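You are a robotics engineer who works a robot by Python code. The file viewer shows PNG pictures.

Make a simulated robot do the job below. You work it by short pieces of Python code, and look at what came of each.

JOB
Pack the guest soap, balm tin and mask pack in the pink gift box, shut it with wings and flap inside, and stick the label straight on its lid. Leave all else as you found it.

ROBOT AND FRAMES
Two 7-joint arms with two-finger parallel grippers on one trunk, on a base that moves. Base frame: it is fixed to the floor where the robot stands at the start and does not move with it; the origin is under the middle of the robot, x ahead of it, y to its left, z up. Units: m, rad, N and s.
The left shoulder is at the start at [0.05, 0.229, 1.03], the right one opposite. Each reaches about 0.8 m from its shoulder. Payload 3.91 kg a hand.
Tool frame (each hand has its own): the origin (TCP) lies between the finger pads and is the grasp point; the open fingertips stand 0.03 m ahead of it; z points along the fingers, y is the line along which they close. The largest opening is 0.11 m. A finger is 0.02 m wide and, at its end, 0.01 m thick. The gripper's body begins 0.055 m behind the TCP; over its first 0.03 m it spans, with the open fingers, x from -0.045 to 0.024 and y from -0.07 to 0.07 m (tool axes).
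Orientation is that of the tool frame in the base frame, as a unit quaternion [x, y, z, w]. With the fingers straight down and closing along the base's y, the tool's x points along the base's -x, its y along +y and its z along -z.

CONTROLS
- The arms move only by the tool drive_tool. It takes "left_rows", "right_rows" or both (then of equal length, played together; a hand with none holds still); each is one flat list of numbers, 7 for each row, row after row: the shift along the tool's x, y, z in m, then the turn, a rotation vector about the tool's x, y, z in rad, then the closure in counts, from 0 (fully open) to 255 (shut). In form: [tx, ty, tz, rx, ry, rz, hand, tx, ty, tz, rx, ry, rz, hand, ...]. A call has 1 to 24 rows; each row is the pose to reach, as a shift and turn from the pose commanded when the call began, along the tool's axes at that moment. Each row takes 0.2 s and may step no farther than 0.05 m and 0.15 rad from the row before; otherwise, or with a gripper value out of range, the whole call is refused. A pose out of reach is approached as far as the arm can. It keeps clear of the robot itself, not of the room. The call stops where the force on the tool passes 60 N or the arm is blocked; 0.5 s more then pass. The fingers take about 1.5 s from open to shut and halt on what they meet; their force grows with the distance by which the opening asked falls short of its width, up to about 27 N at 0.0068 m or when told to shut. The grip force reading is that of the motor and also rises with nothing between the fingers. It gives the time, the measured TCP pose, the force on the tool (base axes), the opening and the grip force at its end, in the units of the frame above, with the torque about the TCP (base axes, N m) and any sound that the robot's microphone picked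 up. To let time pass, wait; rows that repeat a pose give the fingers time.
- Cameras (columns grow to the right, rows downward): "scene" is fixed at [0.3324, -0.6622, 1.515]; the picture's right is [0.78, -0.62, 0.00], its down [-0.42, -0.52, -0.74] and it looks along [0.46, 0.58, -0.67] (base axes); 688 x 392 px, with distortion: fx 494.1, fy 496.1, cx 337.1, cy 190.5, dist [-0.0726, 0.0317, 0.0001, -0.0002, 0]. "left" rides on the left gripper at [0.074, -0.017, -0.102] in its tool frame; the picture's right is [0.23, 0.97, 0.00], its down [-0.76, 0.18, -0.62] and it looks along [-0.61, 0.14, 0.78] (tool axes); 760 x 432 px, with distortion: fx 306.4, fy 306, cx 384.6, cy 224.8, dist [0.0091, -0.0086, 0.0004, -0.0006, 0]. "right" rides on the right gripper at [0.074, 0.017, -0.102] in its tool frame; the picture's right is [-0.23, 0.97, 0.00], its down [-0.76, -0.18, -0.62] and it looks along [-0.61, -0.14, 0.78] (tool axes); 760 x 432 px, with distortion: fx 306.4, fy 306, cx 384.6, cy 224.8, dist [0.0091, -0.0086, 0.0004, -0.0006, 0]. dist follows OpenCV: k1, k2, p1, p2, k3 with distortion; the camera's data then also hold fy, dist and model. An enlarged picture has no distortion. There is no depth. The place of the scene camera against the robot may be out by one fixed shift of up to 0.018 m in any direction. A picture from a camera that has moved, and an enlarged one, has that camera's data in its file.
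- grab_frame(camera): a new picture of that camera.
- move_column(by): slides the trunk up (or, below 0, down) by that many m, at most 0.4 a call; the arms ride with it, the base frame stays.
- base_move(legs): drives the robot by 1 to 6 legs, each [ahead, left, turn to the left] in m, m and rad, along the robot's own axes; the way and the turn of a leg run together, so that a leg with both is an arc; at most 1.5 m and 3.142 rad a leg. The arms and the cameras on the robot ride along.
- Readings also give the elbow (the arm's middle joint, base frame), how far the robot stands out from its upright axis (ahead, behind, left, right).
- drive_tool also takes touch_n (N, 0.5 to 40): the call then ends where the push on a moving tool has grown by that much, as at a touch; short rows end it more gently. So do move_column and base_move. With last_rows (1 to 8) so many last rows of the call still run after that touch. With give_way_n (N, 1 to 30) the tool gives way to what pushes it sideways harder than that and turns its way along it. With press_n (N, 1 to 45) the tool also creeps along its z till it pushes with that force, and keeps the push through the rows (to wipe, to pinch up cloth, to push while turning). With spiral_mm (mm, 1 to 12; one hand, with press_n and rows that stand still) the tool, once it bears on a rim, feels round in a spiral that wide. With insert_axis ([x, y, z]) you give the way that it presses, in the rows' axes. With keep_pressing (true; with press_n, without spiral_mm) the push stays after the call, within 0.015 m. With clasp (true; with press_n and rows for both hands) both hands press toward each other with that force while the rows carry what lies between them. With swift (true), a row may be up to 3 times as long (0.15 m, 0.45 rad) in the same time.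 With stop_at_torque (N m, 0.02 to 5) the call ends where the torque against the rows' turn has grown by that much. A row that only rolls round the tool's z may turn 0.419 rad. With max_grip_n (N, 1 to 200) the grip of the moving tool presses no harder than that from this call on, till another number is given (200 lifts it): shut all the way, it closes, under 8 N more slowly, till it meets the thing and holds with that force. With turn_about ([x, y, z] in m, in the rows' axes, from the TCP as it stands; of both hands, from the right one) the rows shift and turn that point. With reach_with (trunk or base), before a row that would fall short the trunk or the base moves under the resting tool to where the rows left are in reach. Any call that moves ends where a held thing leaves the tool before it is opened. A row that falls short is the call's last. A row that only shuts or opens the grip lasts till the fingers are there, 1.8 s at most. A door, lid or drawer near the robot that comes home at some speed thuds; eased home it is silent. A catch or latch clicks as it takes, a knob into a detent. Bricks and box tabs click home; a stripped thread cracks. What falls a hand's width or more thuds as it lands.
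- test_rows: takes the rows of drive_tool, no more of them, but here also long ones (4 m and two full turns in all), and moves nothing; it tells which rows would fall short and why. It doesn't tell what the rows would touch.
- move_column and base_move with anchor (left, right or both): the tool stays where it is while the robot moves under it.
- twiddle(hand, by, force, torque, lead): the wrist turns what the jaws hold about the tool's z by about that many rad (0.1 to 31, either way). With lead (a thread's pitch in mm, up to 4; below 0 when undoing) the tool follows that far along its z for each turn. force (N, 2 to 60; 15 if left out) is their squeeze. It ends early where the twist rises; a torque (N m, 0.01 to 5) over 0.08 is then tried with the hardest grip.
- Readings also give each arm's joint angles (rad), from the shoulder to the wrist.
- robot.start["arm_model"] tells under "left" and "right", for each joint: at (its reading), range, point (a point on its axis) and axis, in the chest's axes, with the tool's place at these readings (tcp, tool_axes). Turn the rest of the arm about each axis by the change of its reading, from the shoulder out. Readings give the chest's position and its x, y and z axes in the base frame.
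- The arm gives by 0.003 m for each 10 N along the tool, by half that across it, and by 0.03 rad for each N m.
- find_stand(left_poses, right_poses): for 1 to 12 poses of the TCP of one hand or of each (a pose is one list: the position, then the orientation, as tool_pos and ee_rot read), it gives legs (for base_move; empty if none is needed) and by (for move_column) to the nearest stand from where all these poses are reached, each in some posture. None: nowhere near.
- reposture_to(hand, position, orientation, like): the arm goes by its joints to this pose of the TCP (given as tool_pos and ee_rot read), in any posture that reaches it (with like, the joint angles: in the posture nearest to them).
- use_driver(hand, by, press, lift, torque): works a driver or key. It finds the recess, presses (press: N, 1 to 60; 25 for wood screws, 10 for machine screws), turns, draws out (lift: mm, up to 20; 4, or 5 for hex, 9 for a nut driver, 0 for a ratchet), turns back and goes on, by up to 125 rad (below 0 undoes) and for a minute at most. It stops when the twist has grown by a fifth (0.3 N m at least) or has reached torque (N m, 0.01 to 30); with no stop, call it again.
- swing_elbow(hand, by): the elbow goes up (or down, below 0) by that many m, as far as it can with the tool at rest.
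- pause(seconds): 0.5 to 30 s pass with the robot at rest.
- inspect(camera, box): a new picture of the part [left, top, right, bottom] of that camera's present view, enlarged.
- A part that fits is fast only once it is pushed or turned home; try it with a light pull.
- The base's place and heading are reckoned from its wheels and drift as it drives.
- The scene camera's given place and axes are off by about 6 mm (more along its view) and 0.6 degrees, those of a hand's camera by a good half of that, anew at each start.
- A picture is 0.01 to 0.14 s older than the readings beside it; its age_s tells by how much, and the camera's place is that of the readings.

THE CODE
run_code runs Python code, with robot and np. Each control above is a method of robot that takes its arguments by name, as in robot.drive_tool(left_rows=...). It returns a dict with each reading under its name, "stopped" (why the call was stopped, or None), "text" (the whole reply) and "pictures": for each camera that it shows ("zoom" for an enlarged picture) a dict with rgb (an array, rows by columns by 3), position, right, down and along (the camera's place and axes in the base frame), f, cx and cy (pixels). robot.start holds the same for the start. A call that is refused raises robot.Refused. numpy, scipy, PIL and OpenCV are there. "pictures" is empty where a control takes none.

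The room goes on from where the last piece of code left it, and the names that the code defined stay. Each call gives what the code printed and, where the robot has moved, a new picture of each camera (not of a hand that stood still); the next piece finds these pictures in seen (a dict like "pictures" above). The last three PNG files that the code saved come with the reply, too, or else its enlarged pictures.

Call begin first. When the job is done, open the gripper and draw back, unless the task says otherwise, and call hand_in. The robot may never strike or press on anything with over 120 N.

Request:
begin()

```text
The code runs in /workdir/runs/start0.
clock: 0.0
left_tool_pos: [0.4771, 0.0581, 0.9437]
left_ee_rot: [-0.001, 1.0, -0.001, 0.001]
left_ft_force: [-0.4, -0.4, -0.6]
left_moment: [-0.01, 0.03, -0.03]
left_grip_width: 0.1102
left_finger_force: 0.1
left_joint angles: [1.468, 0.29, -1.093, 1.51, 1.433, -2.011, 1.166]
left_elbow: [0.3507, 0.2979, 1.0087]
right_tool_pos: [0.3699, -0.2875, 0.972]
right_ee_rot: [0.001, 1.0, 0.001, 0.0]
right_ft_force: [0.3, -0.3, 0.5]
right_moment: [-0.02, -0.01, -0.01]
right_grip_width: 0.1097
right_finger_force: 0.1
right_joint angles: [1.506, 1.121, -1.028, 2.054, -1.358, 2.011, -2.168]
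right_elbow: [0.1981, -0.5041, 1.0294]
trunk travel left (down, up): [-0.25, 0.253]
robot x, y, heading: [0.0041, 0.0009, 0.002]
stands out: [0.522, 0.295, 0.37, 0.571]
chest position: [0.0008, -0.0002, 1.0294]
chest axes: [[1.0, 0.0, 0.0], [0.0, 1.0, 0.0], [0.0, 0.0, 1.0]]
at 0 s; pictures: scene, right, left
```

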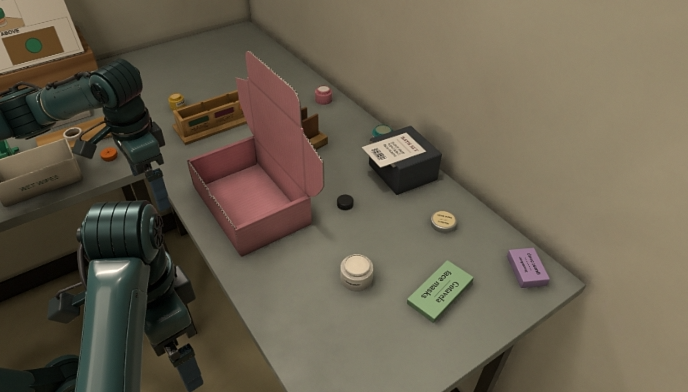

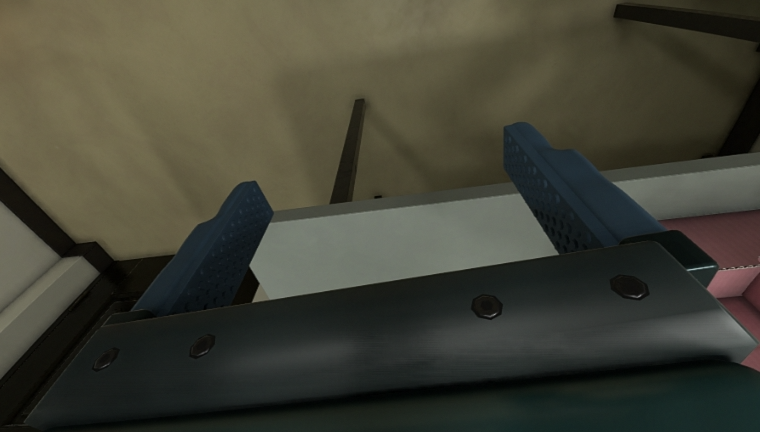

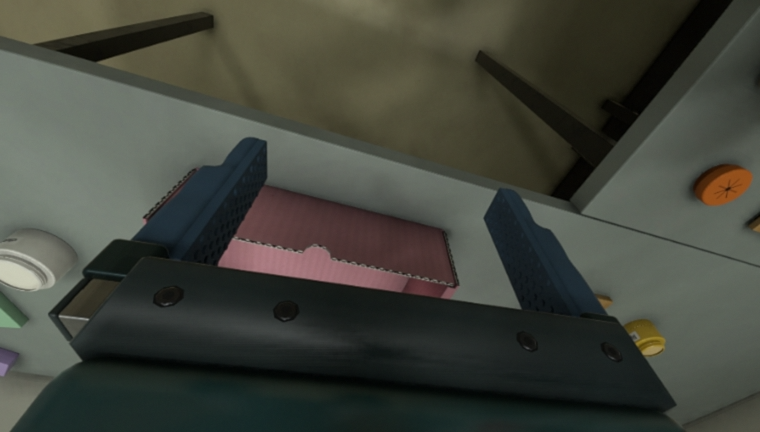

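```python
import cv2, os
from PIL import Image
print(os.getcwd())
print(robot.start.keys())
for k,v in robot.start['pictures'].items():
    print(k, {a:b for a,b in v.items() if a!='rgb'})
print(robot.start['arm_model'])
def zoom(cam, box, name):
    r = robot.inspect(camera=cam, box=box)
    p = r['pictures']['zoom']
    Image.fromarray(p['rgb']).save(name)
    return p
z1=zoom('scene',[160,40,360,270],'a.png')
z2=zoom('scene',[320,110,570,330],'b.png')
z3=zoom('scene',[0,0,200,210],'c.png')
print({a:b for a,b in z1.items() if a!='rgb'}, z1['rgb'].shape)
```

```text
/workdir/runs/start0
dict_keys(['stopped', 'text', 'clock', 'left_tool_pos', 'left_ee_rot', 'left_ft_force', 'left_moment', 'left_grip_width', 'left_finger_force', 'left_joint angles', 'left_elbow', 'right_tool_pos', 'right_ee_rot', 'right_ft_force', 'right_moment', 'right_grip_width', 'right_finger_force', 'right_joint angles', 'right_elbow', 'trunk travel left (down, up)', 'robot x, y, heading', 'stands out', 'chest position', 'chest axes', 'pictures', 'arm_model'])
scene {'position': array([ 0.3324, -0.6622,  1.515 ]), 'right': array([ 0.7811, -0.6245,  0.    ]), 'down': array([-0.4182, -0.5231, -0.7426]), 'along': array([ 0.4637,  0.58  , -0.6697]), 'f': 494.1, 'cx': 337.1, 'cy': 190.5, 'fy': 496.1, 'dist': array([-0.0726,  0.0317,  0.0001, -0.0002,  0.    ]), 'model': 'radial', 'age_s': 0.111}
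right {'position': array([ 0.2946, -0.2707,  1.0737]), 'right': array([0.2278, 0.9737, 0.0018]), 'down': array([ 0.7611, -0.1791,  0.6234]), 'along': array([ 0.6074, -0.1406, -0.7819]), 'f': 306.4, 'cx': 384.6, 'cy': 224.8, 'fy': 306.0, 'dist': array([ 0.0091, -0.0086,  0.0004, -0.0006,  0.    ]), 'model': 'radial', 'age_s': 0.11}
left {'position': array([0.4034, 0.0404, 1.0449]), 'right': array([-2.256e-01,  9.742e-01,  8.000e-04]), 'down': array([0.7613, 0.1759, 0.6241]), 'along': array([ 0.6078,  0.1415, -0.7813]), 'f': 306.4, 'cx': 384.6, 'cy': 224.8, 'fy': 306.0, 'dist': array([ 0.0091, -0.0086,  0.0004, -0.0006,  0.    ]), 'model': 'radial', 'age_s': 0.081}
{'left': {'at': [1.46835, 0.2892, -1.09258, 1.50971, 1.43344, -2.0101, 1.1664], 'range': [[-1.15192, 2.96706], [-0.40143, 2.56563], [-2.56563, 2.56563], [0.03491, 2.51327], [-2.86234, 2.86234], [-2.00713, 2.00713], [-3.00197, 3.00197]], 'point': [[0.05, 0.1646, 0.0], [0.05, 0.229, 0.0], [0.1387, 0.2555, -0.0091], [0.3515, 0.3004, -0.0218], [0.4044, 0.2273, 0.0166], [0.4772, 0.0575, 0.1033], [0.4772, 0.0575, 0.0483]], 'axis': [[0.0, -1.0, 0.0], [0.1023, 0.0, 0.9947], [-0.9534, -0.2852, 0.0981], [0.0397, -0.4412, -0.8966], [-0.3566, 0.8319, -0.4251], [-0.9192, -0.3938, 0.0003], [0.0003, 0.0, 1.0]], 'slides': [False, False, False, False, False, False, False], 'tcp': [0.4771, 0.0575, -0.0867], 'tool_axes': [[-1.0, -0.0003, 0.0003], [-0.0003, 1.0, 0.0], [-0.0003, 0.0, -1.0]]}, 'right': {'at': [1.50604, 1.1212, -1.028, 2.0546, -1.35769, 2.00992, -2.1684], 'range': [[-1.15192, 2.96706], [-0.40143, 2.56563], [-2.56563, 2.56563], [0.03491, 2.51327], [-2.86234, 2.86234], [-2.00713, 2.00713], [-3.00197, 3.00197]], 'point': [[0.05, -0.1646, 0.0], [0.05, -0.229, 0.0], [0.0903, -0.3128, -0.0026], [0.2005, -0.5007, 0.0006], [0.2645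, -0.4414, 0.0452], [0.3684, -0.2887, 0.132], [0.3684, -0.2887, 0.077]], 'axis': [[0.0, -1.0, 0.0], [-0.0647, 0.0, -0.9979], [0.4337, -0.9006, -0.0281], [-0.4087, -0.2245, 0.8846], [0.5091, 0.7484, 0.4251], [-0.8268, 0.5625, -0.0002], [0.0001, -0.0001, -1.0]], 'slides': [False, False, False, False, False, False, False], 'tcp': [0.3684, -0.2887, -0.058], 'tool_axes': [[-1.0, -0.0002, -0.0001], [-0.0002, 1.0, -0.0001], [0.0001, -0.0001, -1.0]]}}
{'position': array([ 0.3324, -0.6622,  1.515 ]), 'right': array([ 0.7811, -0.6245,  0.    ]), 'down': array([-0.4182, -0.5231, -0.7426]), 'along': array([ 0.4637,  0.58  , -0.6697]), 'f': 826.9, 'cx': 475.0, 'cy': 254.6, 'age_s': 0.111} (389, 688, 3)
at 0 s; pictures: a.png, b.png, c.png
```

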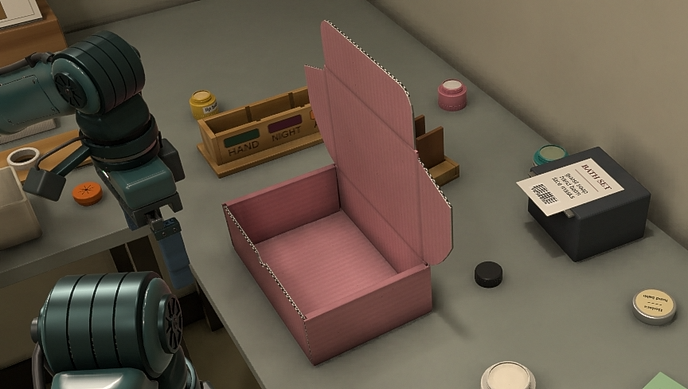

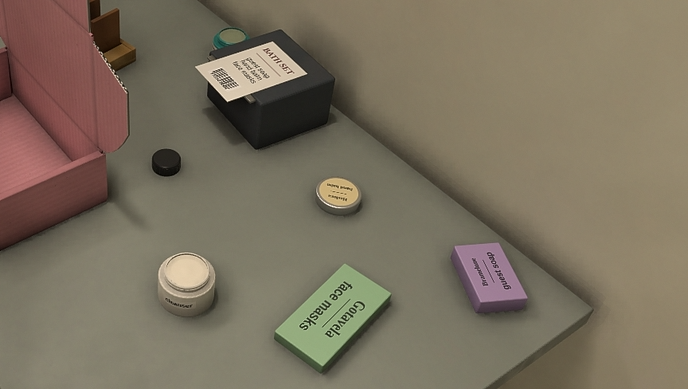

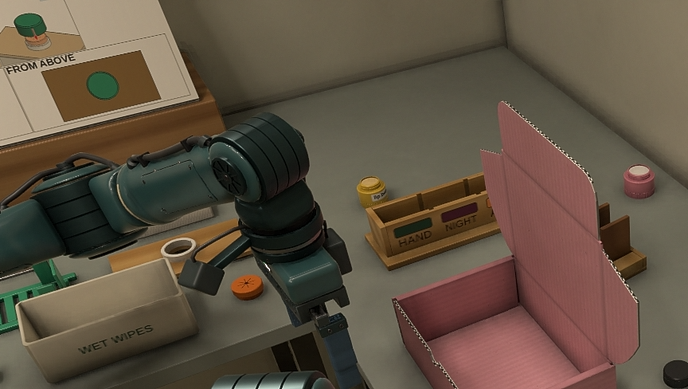

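```python
z1=zoom('scene',[220,45,340,135],'a.png')
z2=zoom('scene',[180,130,340,260],'b.png')
z3=zoom('scene',[350,115,455,200],'c.png')
for z in (z1,z2,z3): print({a:b for a,b in z.items() if a in('f','cx','cy')}, z['rgb'].shape)
```

```text
{'f': 2108.7, 'cx': 590.0, 'cy': 624.6} (389, 688, 3)
{'f': 1470.7, 'cx': 575.4, 'cy': 180.8} (389, 688, 3)
{'f': 2254.8, 'cx': 43.9, 'cy': 345.2} (389, 688, 3)
at 0 s; pictures: a.png, b.png, c.png
```

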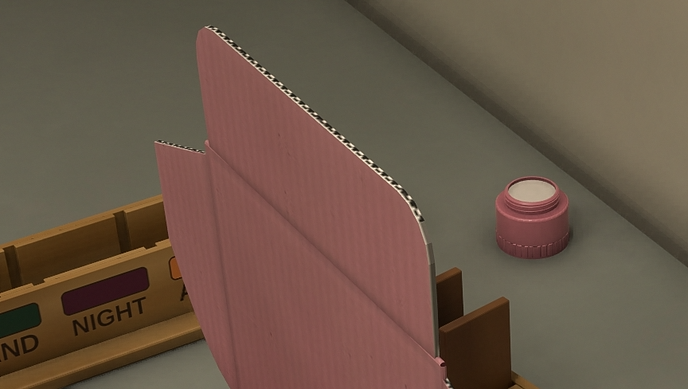

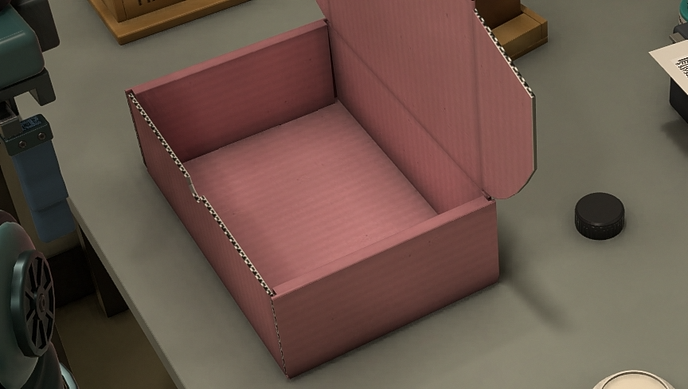

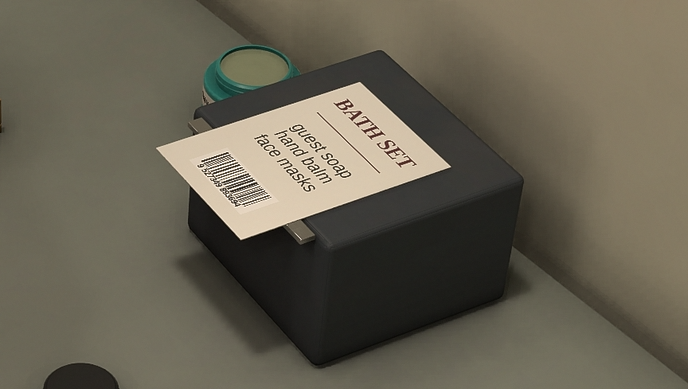

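```python
from scipy.spatial.transform import Rotation as Rot
np.set_printoptions(precision=4, suppress=True, linewidth=150)
def Kd(p):
    K=np.array([[p['f'],0,p['cx']],[0,p.get('fy',p['f']),p['cy']],[0,0,1.]])
    d=np.array(p.get('dist',np.zeros(5)),float)
    return K,d
def Rcam(p):
    M=np.array([p['right'],p['down'],p['along']],float).T
    U,S,Vt=np.linalg.svd(M); return U@Vt
def ray(p,uv):
    K,d=Kd(p)
    x=cv2.undistortPoints(np.array([[uv]],float),K,d)[0,0]
    v=Rcam(p)@np.array([x[0],x[1],1.]); return np.array(p['position'],float), v/np.linalg.norm(v)
def onz(p,uv,z):
    o,v=ray(p,uv); return o+v*(z-o[2])/v[2]
def onplane(p,uv,P0,n):
    o,v=ray(p,uv); n=np.array(n,float); return o+v*((np.array(P0)-o)@n)/(v@n)
def proj(p,P):
    K,d=Kd(p); P=np.atleast_2d(np.array(P,float))
    X=(P-np.array(p['position']))@Rcam(p)
    uv,_=cv2.projectPoints(X,np.zeros(3),np.zeros(3),K,d); return uv[:,0,:]
def tri(*obs):
    A=np.zeros((3,3));b=np.zeros(3);rs=[]
    for p,uv in obs:
        o,v=ray(p,uv);M=np.eye(3)-np.outer(v,v);A+=M;b+=M@o;rs.append((o,M))
    X=np.linalg.solve(A,b)
    return X,[round(float(np.linalg.norm(M@(X-o))),4) for o,M in rs]
S0=robot.start['pictures']['scene'];L0=robot.start['pictures']['left'];R0=robot.start['pictures']['right']
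print('FL top',tri((z2,(128,92)),(L0,(458,286))))
print('FL bot',tri((z2,(146,168)),(L0,(445,231))))
print('FR bot',tri((z2,(288,377)),(L0,(197,168))))
print('FR top',tri((z2,(274,294)),(L0,(145,219))))
print('orange',tri((S0,(109,153)),(L0,(724,186))))
zb=z2
```

```text
FL top (array([0.5849, 0.1465, 0.8804]), [0.0036, 0.0036])
FL bot (array([0.582 , 0.1443, 0.8137]), [0.0039, 0.0039])
FR bot (array([ 0.5632, -0.0857,  0.8121]), [0.0026, 0.0026])
FR top (array([ 0.5641, -0.0858,  0.8843]), [0.0039, 0.0039])
orange (array([0.4775, 0.3738, 0.813 ]), [0.006, 0.006])
at 0 s; pictures: none, as the robot has not moved
```

```python
zt=0.812
for n,uv in dict(FLt=(128,92),FRt=(274,294),BRt=(495,199),BLt=(326,19)).items(): print(n,onz(zb,uv,zt+0.07))
for n,uv in dict(FLb=(146,168),FRb=(288,377),BRb=(498,279),BLin=(336,99)).items(): print(n,onz(zb,uv,zt))
for n,uv,h in [('tin',(443,219),.018),('soap',(529,265),.025),('mask',(440,287),.015),('jar',(357,265),.045),('cap',(345,200),.015),('tablecorner',(584,285),0),('edge',(269,391),0),('edge2',(172,205),0),('edge3',(434,391),0),('back',(250,20),0)]:
    print(n,onz(S0,uv,zt+h))
for n,uv in dict(dFRb=(318,367),dBRb=(505,297),dFLb=(189,232)).items(): print(n,onz(z3,uv,zt))
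for h in (0.05,0.06,0.07):
  print(h,[onz(z3,uv,zt+h) for uv in [(322,250),(523,180),(384,50)]])
  print('  label',[onz(z3,uv,zt+h) for uv in [(157,147),(242,239),(451,166),(360,82)]])
```

```text
FLt [0.587  0.1498 0.882 ]
FRt [ 0.5688 -0.0807  0.882 ]
BRt [ 0.7201 -0.0956  0.882 ]
BLt [0.7385 0.1381 0.882 ]
FLb [0.5861 0.1506 0.812 ]
FRb [ 0.5659 -0.084   0.812 ]
BRb [ 0.7181 -0.0974  0.812 ]
BLin [0.7349 0.1329 0.812 ]
tin [ 0.9165 -0.2627  0.83  ]
soap [ 0.9451 -0.4413  0.837 ]
mask [ 0.7929 -0.3694  0.827 ]
jar [ 0.6964 -0.2613  0.857 ]
cap [ 0.8034 -0.0989  0.827 ]
tablecorner [ 1.0065 -0.5237  0.812 ]
edge [ 0.465 -0.335  0.812]
edge2 [0.5239 0.1255 0.812 ]
edge3 [ 0.6555 -0.4879  0.812 ]
back [1.1345 0.8278 0.812 ]
dFRb [ 0.9084 -0.1439  0.812 ]
dBRb [ 1.0123 -0.1639  0.812 ]
dFLb [ 0.9271 -0.0329  0.812 ]
0.05 [array([ 0.9234, -0.1251,  0.862 ]), array([ 1.0332, -0.1468,  0.862 ]), array([ 1.0582, -0.0299,  0.862 ])]
  label [array([ 0.9154, -0.0198,  0.862 ]), array([ 0.9003, -0.0966,  0.862 ]), array([ 1.0146, -0.1181,  0.862 ]), array([ 1.0291, -0.0422,  0.862 ])]
0.06 [array([ 0.9143, -0.1333,  0.872 ]), array([ 1.0224, -0.1547,  0.872 ]), array([ 1.047 , -0.0396,  0.872 ])]
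  label [array([ 0.9065, -0.0296,  0.872 ]), array([ 0.8916, -0.1053,  0.872 ]), array([ 1.0041, -0.1264,  0.872 ]), array([ 1.0184, -0.0517,  0.872 ])]
0.07 [array([ 0.9053, -0.1415,  0.882 ]), array([ 1.0117, -0.1626,  0.882 ]), array([ 1.0359, -0.0493,  0.882 ])]
  label [array([ 0.8976, -0.0394,  0.882 ]), array([ 0.8829, -0.1139,  0.882 ]), array([ 0.9937, -0.1348,  0.882 ]), array([ 1.0077, -0.0612,  0.882 ])]
at 0 s; pictures: none, as the robot has not moved
```

```python
from scipy.spatial.transform import Slerp
st=dict(robot.start)
GR={'left':0,'right':0}
def upd(r):
    global st
    for k,v in r.items():
        if k not in('pictures',): st[k]=v
    return r
def pose(h): return np.array(st[h+'_tool_pos'],float), Rot.from_quat(st[h+'_ee_rot'])
def cnt(w): return float(np.clip(255*(1-w/0.11),0,255))
def RR(z,y):
    z=np.array(z,float);z/=np.linalg.norm(z);y=np.array(y,float);y-=z*(y@z);y/=np.linalg.norm(y)
    return Rot.from_matrix(np.array([np.cross(y,z),y,z]).T)
DOWN=RR([0,0,-1],[0,1,0])
def rz(d): return Rot.from_euler('z',d,degrees=True)
def ry(d): return Rot.from_euler('y',d,degrees=True)
def rx(d): return Rot.from_euler('x',d,degrees=True)
def show(r=None,hs=('left','right')):
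    if r is not None and r.get('stopped'): print('STOPPED:',r['stopped'])
    if r is not None:
        for l in r['text'].split('\n'):
            if any(w in l.lower() for w in ('sound','short','heard','click','thud','reach')) and not l.startswith('stopped'): print('  >>',l[:400])
    for h in hs:
        p,R=pose(h)
        print(h,'p',p,'z',R.as_matrix()[:,2].round(2),'y',R.as_matrix()[:,1].round(2),'F',st[h+'_ft_force'],'w',st[h+'_grip_width'],'gf',st[h+'_finger_force'],'elb',st[h+'_elbow'])
def interp(starts,ways,dm,dr):
    # ways: dict hand -> list of (p,R,g); equal lengths
    hs=list(ways); out={h:[] for h in hs}; cur={h:starts[h] for h in hs}
    for i in range(len(ways[hs[0]])):
        n=1; tg={}
        for h in hs:
            w=ways[h][i]; p0,R0_,g0=cur[h]
            p=p0 if w[0] is None else np.array(w[0],float); R=R0_ if len(w)<2 or w[1] is None else w[1]; g=g0 if len(w)<3 or w[2] is None else w[2]
            tg[h]=(p,R,g)
            n=max(n,int(np.ceil(np.linalg.norm(p-p0)/dm-1e-6)),int(np.ceil((R0_.inv()*R).magnitude()/dr-1e-6)))
        for h in hs:
            p0,R0_,g0=cur[h];p,R,g=tg[h];rv=(R0_.inv()*R).as_rotvec()
            for k in range(1,n+1):
                out[h].append((p0+(p-p0)*k/n,R0_*Rot.from_rotvec(rv*k/n),g))
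            cur[h]=tg[h]
    return out
def torows(base,seq):
    p0,R0_=base; rows=[]
    for p,R,g in seq: rows+=[float(x) for x in R0_.inv().apply(p-p0)]+[float(x) for x in (R0_.inv()*R).as_rotvec()]+[int(round(g))]
    return rows
def go(left=None,right=None,dm=0.03,dr=0.1,quiet=False,**kw):
    ways={h:(w if isinstance(w,list) else [w]) for h,w in (('left',left),('right',right)) if w is not None}
    base={h:pose(h) for h in ways}
    seq=interp({h:(*base[h],GR[h]) for h in ways},ways,dm,dr)
    N=len(next(iter(seq.values()))); nc=int(np.ceil(N/24)); sz=int(np.ceil(N/nc))
    for i in range(0,N,sz):
        a={h+'_rows':torows(base[h],seq[h][i:i+sz]) for h in ways}
        r=upd(robot.drive_tool(**a,**kw))
        for h in ways:
            l=seq[h][i:i+sz][-1]; base[h]=l[:2]; GR[h]=l[2]
        if r['stopped']: break
    if not quiet: show(r,tuple(ways))
    return r
def test(left=None,right=None):
    ways={h:(w if isinstance(w,list) else [w]) for h,w in (('left',left),('right',right)) if w is not None}
    base={h:pose(h) for h in ways}
    seq=interp({h:(*base[h],GR[h]) for h in ways},ways,10,10)
    r=robot.test_rows(**{h+'_rows':torows(base[h],seq[h]) for h in ways}); print(r['text']); return r
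def grip(h,w=None,g=None,n=1,**kw):
    g=cnt(w) if g is None else g
    r=upd(robot.drive_tool(**{h+'_rows':[0,0,0,0,0,0,int(round(g))]*n},**kw)); GR[h]=g; show(r,(h,)); return r
def frame(c,name=None):
    p=robot.grab_frame(camera=c)['pictures'][c]
    if name: Image.fromarray(p['rgb']).save(name)
    return p
r=upd(robot.move_column(by=0.15)); print(r['text'])
test(left=([0.5,0.08,1.15],DOWN),right=([0.5,-0.28,1.15],DOWN))
```

```text
clock: 2.3
left_tool_pos: [0.4775, 0.0565, 1.0927]
left_ee_rot: [-0.001, 1.0, -0.001, 0.0]
left_ft_force: [0.0, -0.6, -0.6]
left_moment: [0.0, 0.01, 0.01]
left_grip_width: 0.1102
left_finger_force: 0.0
left_joint angles: [1.466, 0.29, -1.091, 1.51, 1.431, -2.012, 1.166]
left_elbow: [0.3513, 0.2997, 1.156]
right_tool_pos: [0.3689, -0.2893, 1.1215]
right_ee_rot: [0.001, 1.0, 0.001, 0.0]
right_ft_force: [-0.4, -0.4, -0.3]
right_moment: [-0.01, 0.03, 0.01]
right_grip_width: 0.1097
right_finger_force: 0.2
right_joint angles: [1.503, 1.122, -1.028, 2.054, -1.36, 2.009, -2.169]
right_elbow: [0.1993, -0.5017, 1.1799]
trunk travel left (down, up): [-0.4, 0.103]
robot x, y, heading: [0.0041, 0.0009, 0.002]
stands out: [0.522, 0.295, 0.37, 0.571]
chest position: [0.0006, -0.0004, 1.1801]
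chest axes: [[1.0, 0.0, -0.0002], [0.0, 1.0, 0.0001], [0.0002, -0.0001, 1.0]]
every row is in reach
at 2 s; pictures: scene, right, left
```

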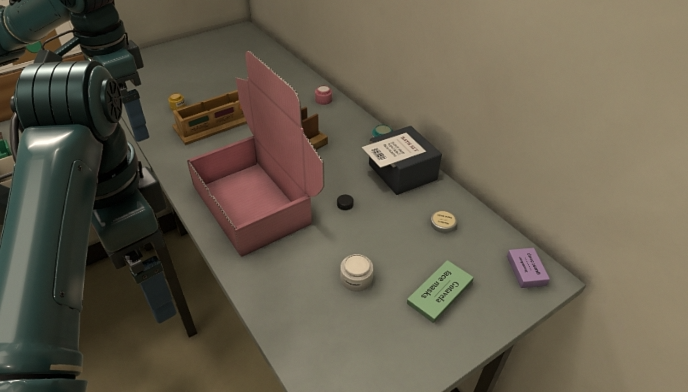

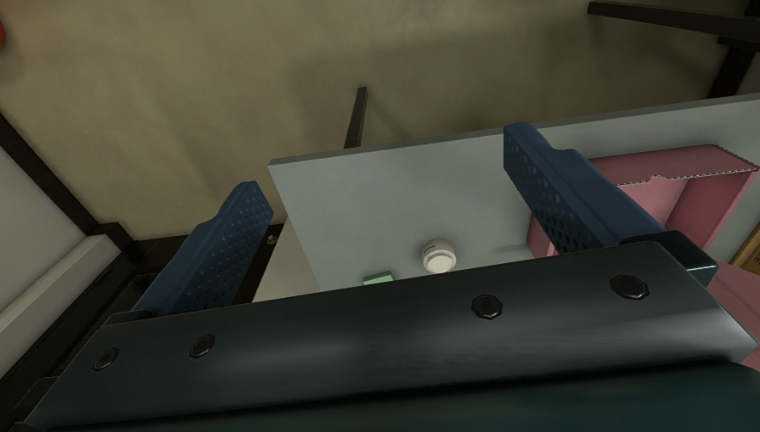

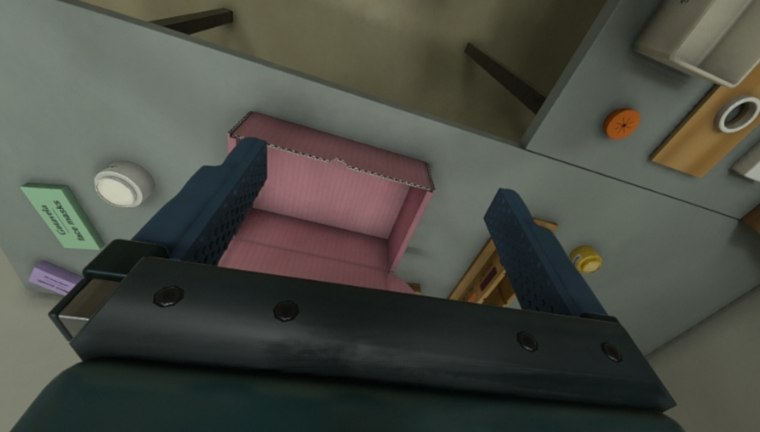

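```python
R1=seen['right'];L1=seen['left']
print('leg',onz(R1,(363,88),0),'leg2',onz(R1,(590,8),0),'legL',onz(L1,(467,45),0),onz(L1,(232,15),0))
print('corner',onz(R1,(271,164),0.812),'edge',onz(R1,(759,97),.812),onz(L1,(527,147),.812),onz(L1,(604,1),.812),onz(R1,(320,290),.812))
go(left=([0.52,0.05,1.13],ry(-30)*DOWN),right=([0.40,-0.29,1.12],ry(25)*DOWN))
```

```text
leg [ 0.5832 -0.4229  0.    ] leg2 [0.5131 0.3652 0.    ] legL [0.5041 0.3525 0.    ] [ 0.598  -0.4167  0.    ]
corner [ 0.4636 -0.4832  0.812 ] edge [0.5171 0.1759 0.812 ] [0.5278 0.2643 0.812 ] [0.3673 0.2604 0.812 ] [ 0.7514 -0.5147  0.812 ]
left p [0.5192 0.0512 1.1315] z [ 0.5   0.   -0.86] y [-0.  1.  0.] F [0.3, -0.8, -0.2] w 0.1102 gf 0.0 elb [0.3446, 0.3264, 1.214]
right p [ 0.3993 -0.2903  1.1209] z [-0.42 -0.   -0.91] y [-0.  1. -0.] F [-0.6, -1.4, 0.6] w 0.1097 gf 0.0 elb [0.2404, -0.4629, 1.2535]
at 4 s; pictures: scene, right, left
```

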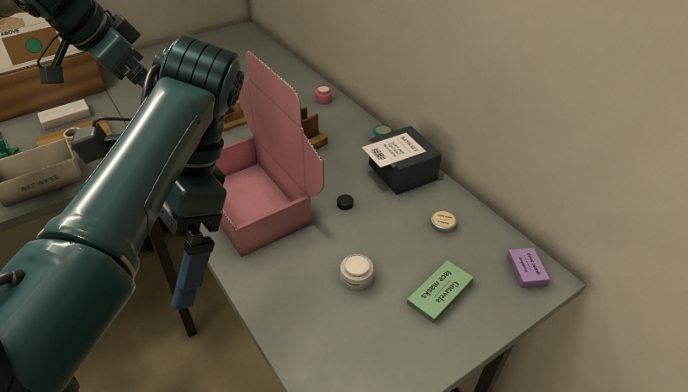

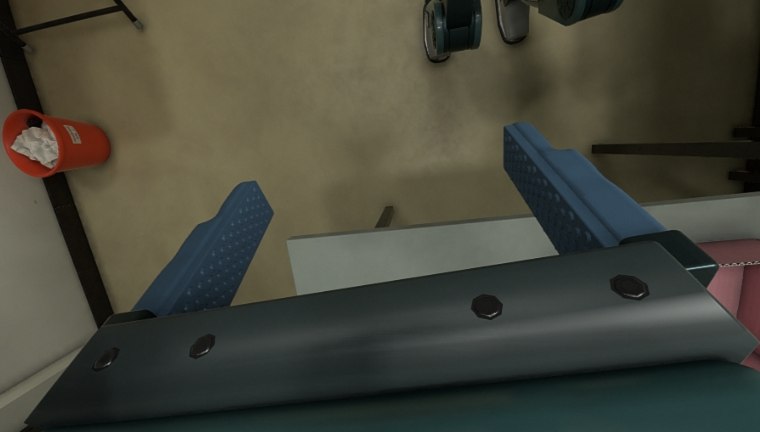

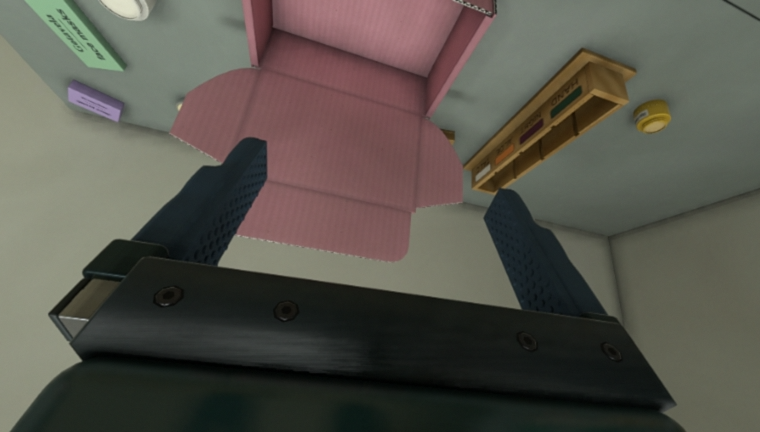

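```python
L2=seen['left']
za=zoom('left',[150,0,500,280],'a.png')
zc=zoom('scene',[225,40,345,205],'b.png')
```

```text
at 4 s; pictures: a.png, b.png
```

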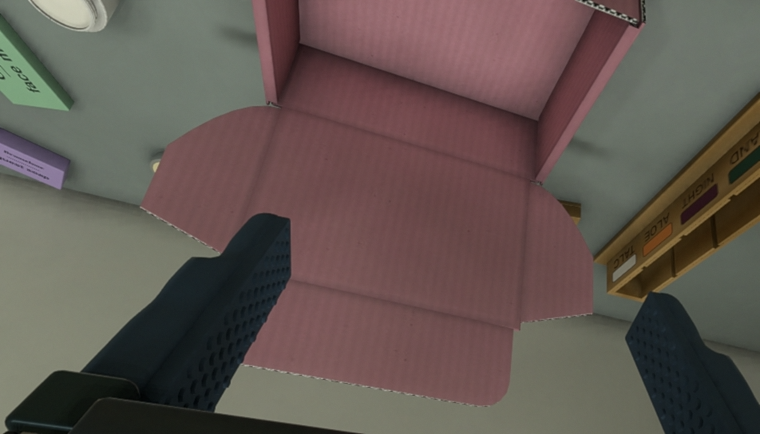

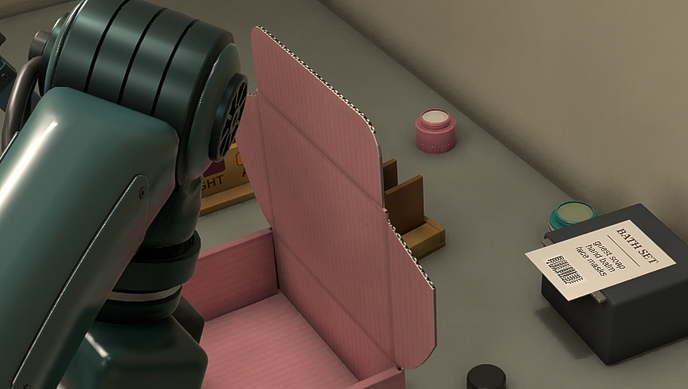

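```python
print('Lwing tip',tri((z1,(155,141)),(za,(592,314))))
print('lid FL',tri((z1,(207,143)),(za,(520,328))))
print('flap TL',tri((z1,(205,26)),(za,(492,406))))
print('Rwing tip',tri((zc,(434,290)),(za,(140,208))))
print('Rwing low',tri((zc,(435,347)),(za,(166,147))))
print('hinge L',tri((zb,(326,19)),(za,(537,184))))
print('hinge R',tri((zb,(486,193)),(za,(277,106))))
print('BL in',tri((zb,(336,99)),(za,(538,121))))
print('BL in (hand only)',tri((L1,(388,239)),(za,(538,121))))
print('hinge L (hand only)',tri((L1,(389,272)),(za,(537,184))))
print('FL top (hand only)',tri((L1,(434,191)),(L0,(458,286)),(za,(644,26))))
print('FL bot (hand only)',tri((L1,(428,162)),(L0,(445,231))))
print('FR bot (hand only)',tri((L1,(251,111)),(L0,(197,168))))
print('FR top (hand only)',tri((L1,(228,133)),(L0,(145,219))))
go(left=([0.45,0.2,1.15],DOWN),right=([0.62,-0.36,1.08],ry(-15)*DOWN))
```

```text
Lwing tip (array([0.7388, 0.184 , 1.0013]), [0.0034, 0.0034])
lid FL (array([0.7348, 0.1224, 1.0284]), [0.0035, 0.0035])
flap TL (array([0.7335, 0.1059, 1.0938]), [0.0025, 0.0025])
Rwing tip (array([ 0.7091, -0.1532,  1.0037]), [0.0012, 0.0012])
Rwing low (array([ 0.7082, -0.1538,  0.9513]), [0.0012, 0.0012])
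hinge L (array([0.7305, 0.1254, 0.8888]), [0.0033, 0.0033])
hinge R (array([ 0.7129, -0.0946,  0.8878]), [0.0022, 0.0022])
BL in (array([0.7266, 0.1203, 0.8201]), [0.0035, 0.0035])
BL in (hand only) (array([0.7377, 0.1243, 0.801 ]), [0.0013, 0.0013])
hinge L (hand only) (array([0.69  , 0.1138, 0.9214]), [0.0003, 0.0003])
FL top (hand only) (array([0.585 , 0.1454, 0.8762]), [0.0004, 0.0004, 0.0007])
FL bot (hand only) (array([0.579 , 0.1431, 0.8115]), [0.0004, 0.0004])
FR bot (hand only) (array([ 0.5689, -0.0939,  0.7982]), [0.0011, 0.0011])
FR top (hand only) (array([ 0.5659, -0.0919,  0.8766]), [0.0009, 0.0009])
left p [0.4498 0.2005 1.1496] z [-0. -0. -1.] y [ 0.  1. -0.] F [0.2, -0.2, -0.6] w 0.1102 gf 0.1 elb [0.2724, 0.4279, 1.2539]
right p [ 0.6218 -0.3582  1.0792] z [ 0.26  0.   -0.97] y [-0.  1.  0.] F [0.1, 0.0, 0.3] w 0.1097 gf 0.1 elb [0.2791, -0.4302, 1.2399]
at 6 s; pictures: scene, right, left
```

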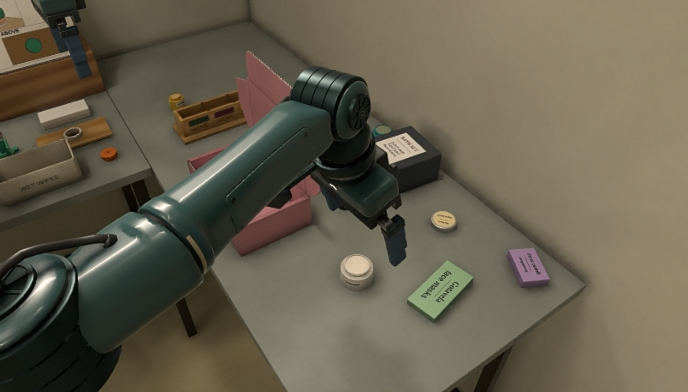

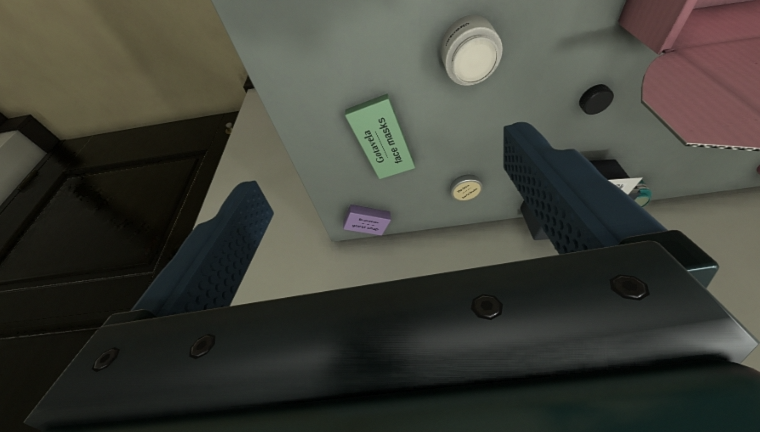

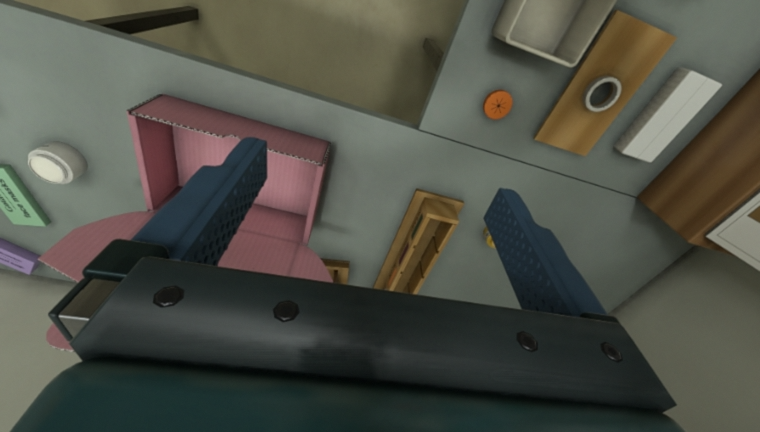

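```python
R2=seen['right'];L3=seen['left']
zr=zoom('right',[320,80,520,250],'a.png')
zs=zoom('scene',[400,200,560,325],'b.png')
go(right=([0.36,-0.29,1.15],ry(50)*DOWN))
print(robot.find_stand(right_poses=[[0.945,-0.44,0.83,*(rz(-30)*DOWN).as_quat()],[0.64,0.0,0.85,*DOWN.as_quat()]])['text'])
```

```text
>> right hand out of reach, approached as far as the arm can: row 12 (row 12: joint 3, 6 at its end (1 is at the shoulder); short by 0.011 m and 0.052 rad)
right p [ 0.3703 -0.2916  1.1454] z [-0.73  0.   -0.68] y [0. 1. 0.] F [0.7, -0.1, 0.2] w 0.1097 gf 0.1 elb [0.2365, -0.4038, 1.3513]
legs: [[0.3, -0.225, 0.0], [0.0, 0.0, 0.524]]
by: -0.1
at 9 s; pictures: scene, right, a.png, b.png
```

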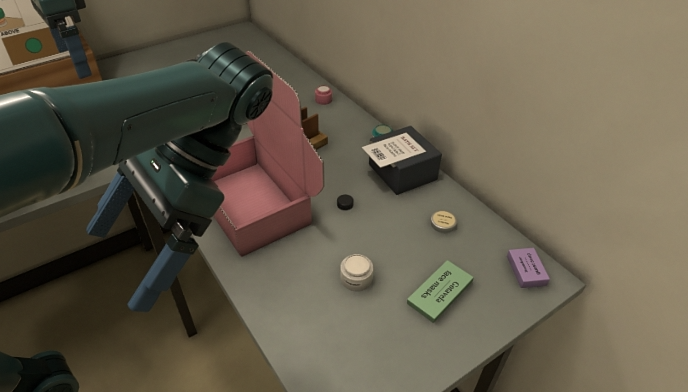

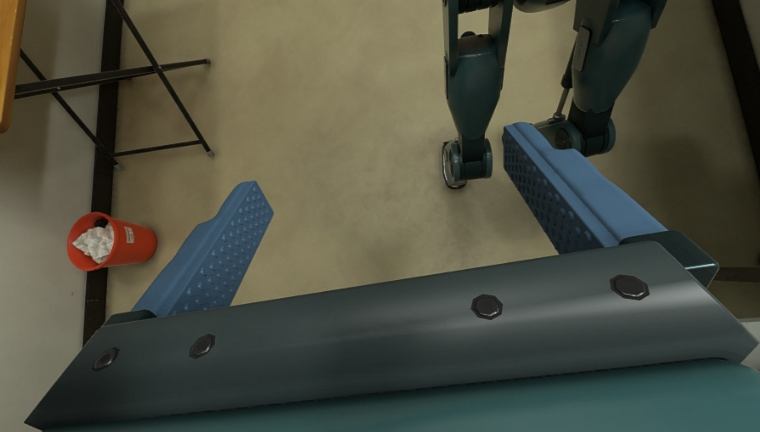

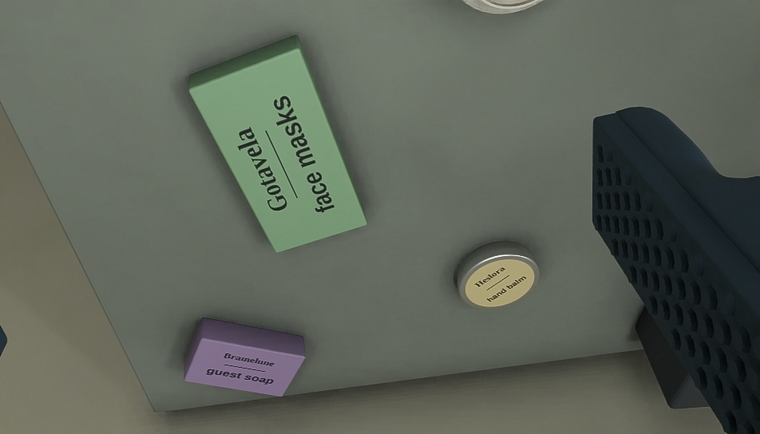

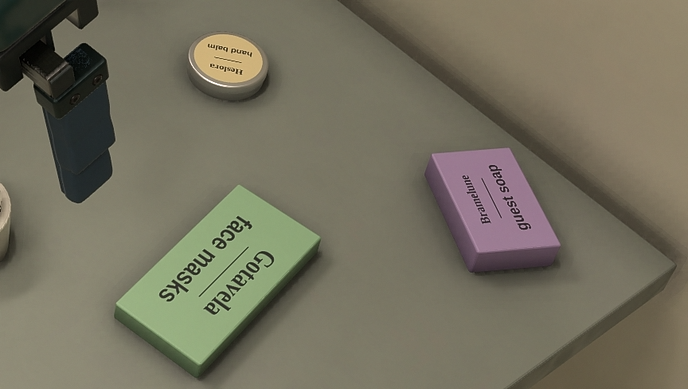

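```python
R3=seen['right']
mk=[tri((zr,a),(zs,b)) for a,b in [((190,88),(200,364)),((300,49),(116,305)),((367,224),(240,184)),((277,252),(320,237))]]
sp=[tri((zr,a),(zs,b)) for a,b in [((200,336),(475,252)),((305,354),(432,153)),((284,396),(510,148)),((185,380),(560,245))]]
tn=tri((zr,(499,283)),(zs,(228,59)))
for x in mk+sp+[tn]: print(x)
for q in (mk,sp):
    P=np.array([a[0] for a in q]); print('c',P.mean(0),[ (round(np.linalg.norm(P[i]-P[(i+1)%4]),4), round(np.degrees(np.arctan2(*(P[(i+1)%4]-P[i])[1::-1])),1)) for i in range(4)])
print('mask bottom',tri((zr,(190,75)),(zs,(199,378))),tri((zr,(297,35)),(zs,(114,317))))
print('soap bottom',tri((zr,(202,318)),(zs,(471,272))),tri((zr,(304,336)),(zs,(425,172))))
print('corner',tri((zr,(156,411)),(zs,(676,265))))
print('knee', onz(R3,(475,178),0.45), onz(R3,(600,152),0.45))
go(left=([0.36,0.2,1.16],DOWN),right=([0.40,-0.27,1.14],DOWN))
```

```text
(array([ 0.7268, -0.4124,  0.839 ]), [0.0044, 0.0044])
(array([ 0.7196, -0.3591,  0.8393]), [0.0035, 0.0035])
(array([ 0.8362, -0.3439,  0.8356]), [0.0045, 0.0045])
(array([ 0.8419, -0.3977,  0.8365]), [0.0041, 0.0041])
(array([ 0.8942, -0.4607,  0.8435]), [0.0047, 0.0047])
(array([ 0.939 , -0.4007,  0.8386]), [0.0052, 0.0052])
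(array([ 0.9809, -0.4258,  0.838 ]), [0.0035, 0.0035])
(array([ 0.9382, -0.486 ,  0.8409]), [0.0039, 0.0039])
(array([ 0.9096, -0.2699,  0.8333]), [0.0042, 0.0042])
c [ 0.7812 -0.3783  0.8376] [(np.float64(0.0538), np.float64(97.7)), (np.float64(0.1176), np.float64(7.4)), (np.float64(0.0542), np.float64(-83.9)), (np.float64(0.1161), np.float64(-172.8))]
c [ 0.9381 -0.4433  0.8403] [(np.float64(0.075), np.float64(53.2)), (np.float64(0.0488), np.float64(-31.0)), (np.float64(0.0739), np.float64(-125.3)), (np.float64(0.0508), np.float64(150.0))]
mask bottom (array([ 0.7279, -0.413 ,  0.8262]), [0.0042, 0.0042]) (array([ 0.7186, -0.3596,  0.8297]), [0.0037, 0.0037])
soap bottom (array([ 0.8983, -0.4612,  0.824 ]), [0.0039, 0.0039]) (array([ 0.9387, -0.4005,  0.8226]), [0.0046, 0.0046])
corner (array([ 0.9955, -0.5294,  0.8205]), [0.0038, 0.0038])
knee [ 0.1859 -0.1331  0.45  ] [0.1821 0.1771 0.45  ]
left p [0.3606 0.2008 1.1609] z [-0.  0. -1.] y [-0.  1.  0.] F [0.7, 0.9, 0.7] w 0.1102 gf 0.1 elb [0.2354, 0.4615, 1.2681]
right p [ 0.3991 -0.2712  1.14  ] z [-0. -0. -1.] y [-0.  1.  0.] F [0.2, 0.3, 0.3] w 0.1097 gf 0.0 elb [0.1804, -0.4746, 1.3146]
at 11 s; pictures: scene, right, left
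```

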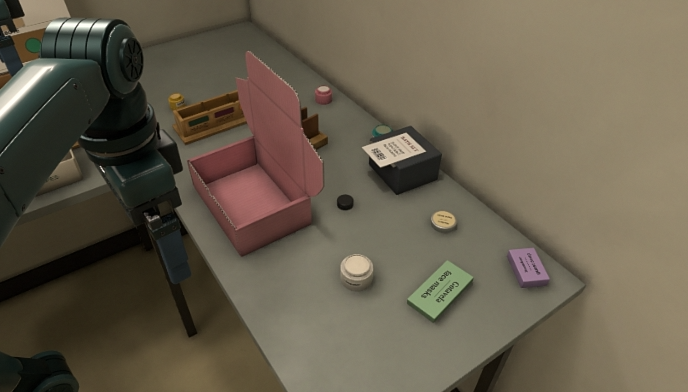

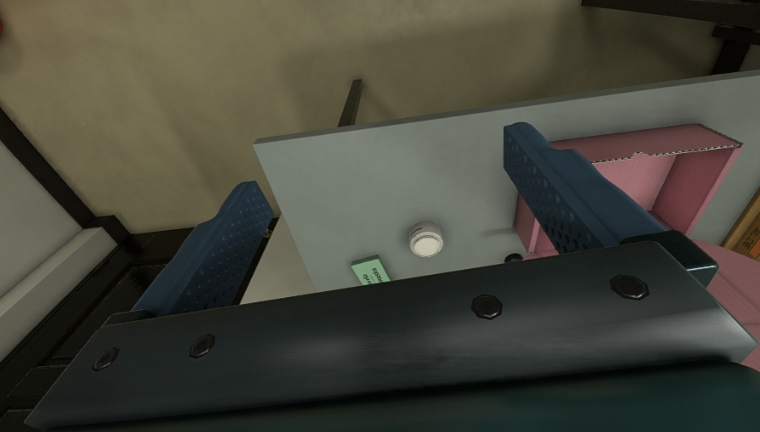

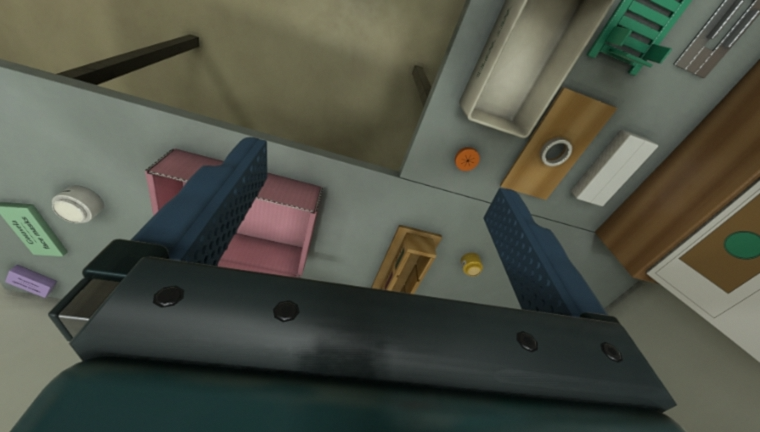

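```python
go(left=([0.30,0.38,1.16],rz(20)*DOWN))
r=upd(robot.base_move(legs=[[0.0,-0.18,0],[0.25,0,0],[0,0,0.25]])); print(r['text'])
```

```text
left p [0.3005 0.3799 1.1605] z [ 0. -0. -1.] y [-0.34  0.94 -0.  ] F [-0.3, 0.0, 0.6] w 0.1102 gf 0.1 elb [0.0825, 0.5354, 1.2142]
clock: 17.9
left_tool_pos: [0.4472, 0.2613, 1.1605]
left_ee_rot: [-0.292, 0.956, 0.0, 0.001]
left_ft_force: [-0.3, -0.2, 0.2]
left_moment: [0.0, 0.02, 0.0]
left_grip_width: 0.1102
left_finger_force: 0.0
left_joint angles: [2.531, 1.491, -1.96, 2.11, 1.946, -2.011, 1.033]
left_elbow: [0.1953, 0.3599, 1.2151]
right_tool_pos: [0.7023, -0.3453, 1.1402]
right_ee_rot: [-0.124, 0.992, 0.0, -0.004]
right_ft_force: [0.0, 0.2, -0.3]
right_moment: [0.02, -0.06, -0.01]
right_grip_width: 0.1097
right_finger_force: 0.0
right_joint angles: [2.431, 0.977, -2.154, 1.923, -1.093, 1.585, -2.334]
right_elbow: [0.5423, -0.5954, 1.3173]
trunk travel left (down, up): [-0.404, 0.099]
robot x, y, heading: [0.2517, -0.1775, 0.243]
stands out: [0.448, 0.295, 0.599, 0.549]
chest position: [0.2492, -0.1792, 1.1829]
chest axes: [[0.9697, 0.2443, 0.0], [-0.2443, 0.9697, 0.0003], [0.0, -0.0003, 1.0]]
at 18 s; pictures: scene, right, left
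```

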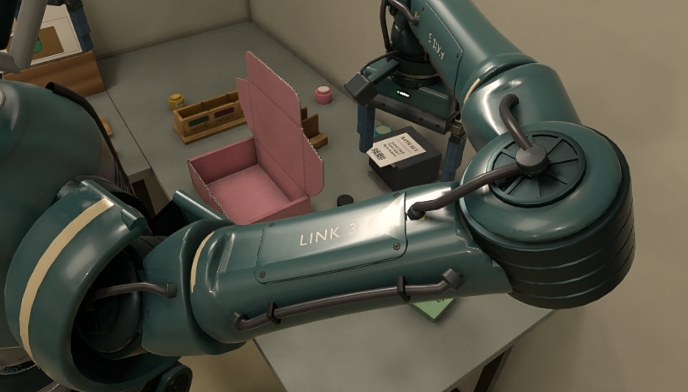

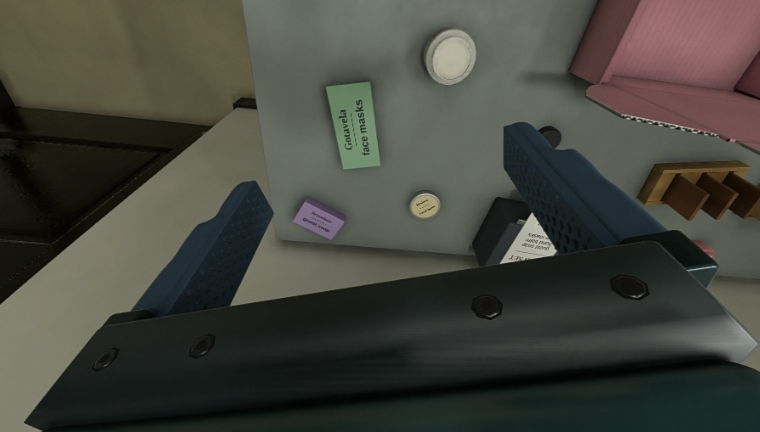

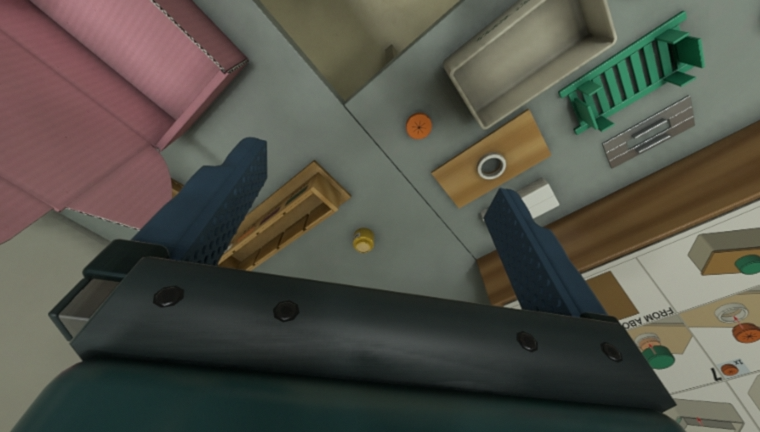

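```python
R4=seen['right']
zr4=zoom('right',[280,60,460,250],'a.png')
go(right=([0.80,-0.27,0.875],DOWN,255))
r=go(right=([0.80,-0.27,0.825],DOWN),dm=0.004,touch_n=3)
print(r['text'])
```

```text
right p [ 0.8006 -0.2704  0.8755] z [ 0.  0. -1.] y [0. 1. 0.] F [0.1, 0.4, 0.0] w 0.0 gf 20.9 elb [0.6489, -0.4865, 1.2039]
STOPPED: stopped in row 13 (right hand): the force on the tool changed by as much as was asked; the commanded pose now lies on the row's line, as far along as the tool got
right p [ 0.8011 -0.2704  0.8306] z [-0.  0. -1.] y [-0.  1.  0.] F [-1.3, -0.1, 1.0] w 0.0 gf 20.4 elb [0.6509, -0.475, 1.1779]
clock: 23.9
left_tool_pos: [0.4467, 0.2618, 1.1603]
left_ee_rot: [-0.292, 0.956, -0.001, 0.0]
left_ft_force: [0.1, 0.1, 0.0]
left_moment: [-0.01, -0.02, 0.01]
left_grip_width: 0.1102
left_finger_force: 0.0
left_joint angles: [2.527, 1.492, -1.962, 2.112, 1.944, -2.009, 1.033]
left_elbow: [0.1944, 0.3614, 1.2136]
right_tool_pos: [0.8011, -0.2704, 0.8306]
right_ee_rot: [-0.001, 1.0, 0.001, -0.001]
right_ft_force: [-1.3, -0.1, 1.0]
right_moment: [-0.02, 0.02, 0.03]
right_grip_width: 0.0
right_finger_force: 20.4
right_joint angles: [1.588, 0.59, -2.157, 1.408, -1.45, 1.005, -2.115]
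right_elbow: [0.6509, -0.475, 1.1779]
right joints allow a turn about the tool's z of: [5.236, -0.873]
trunk travel left (down, up): [-0.405, 0.098]
robot x, y, heading: [0.2516, -0.1774, 0.245]
stands out: [0.562, 0.295, 0.599, 0.462]
chest position: [0.2482, -0.1795, 1.1865]
chest axes: [[0.9696, 0.2447, 0.0002], [-0.2447, 0.9696, -0.0001], [-0.0002, 0.0, 1.0]]
stopped in row 13 (right hand): the force on the tool changed by as much as was asked; the commanded pose now lies on the row's line, as far along as the tool got
at 24 s; pictures: scene, right, a.png
```

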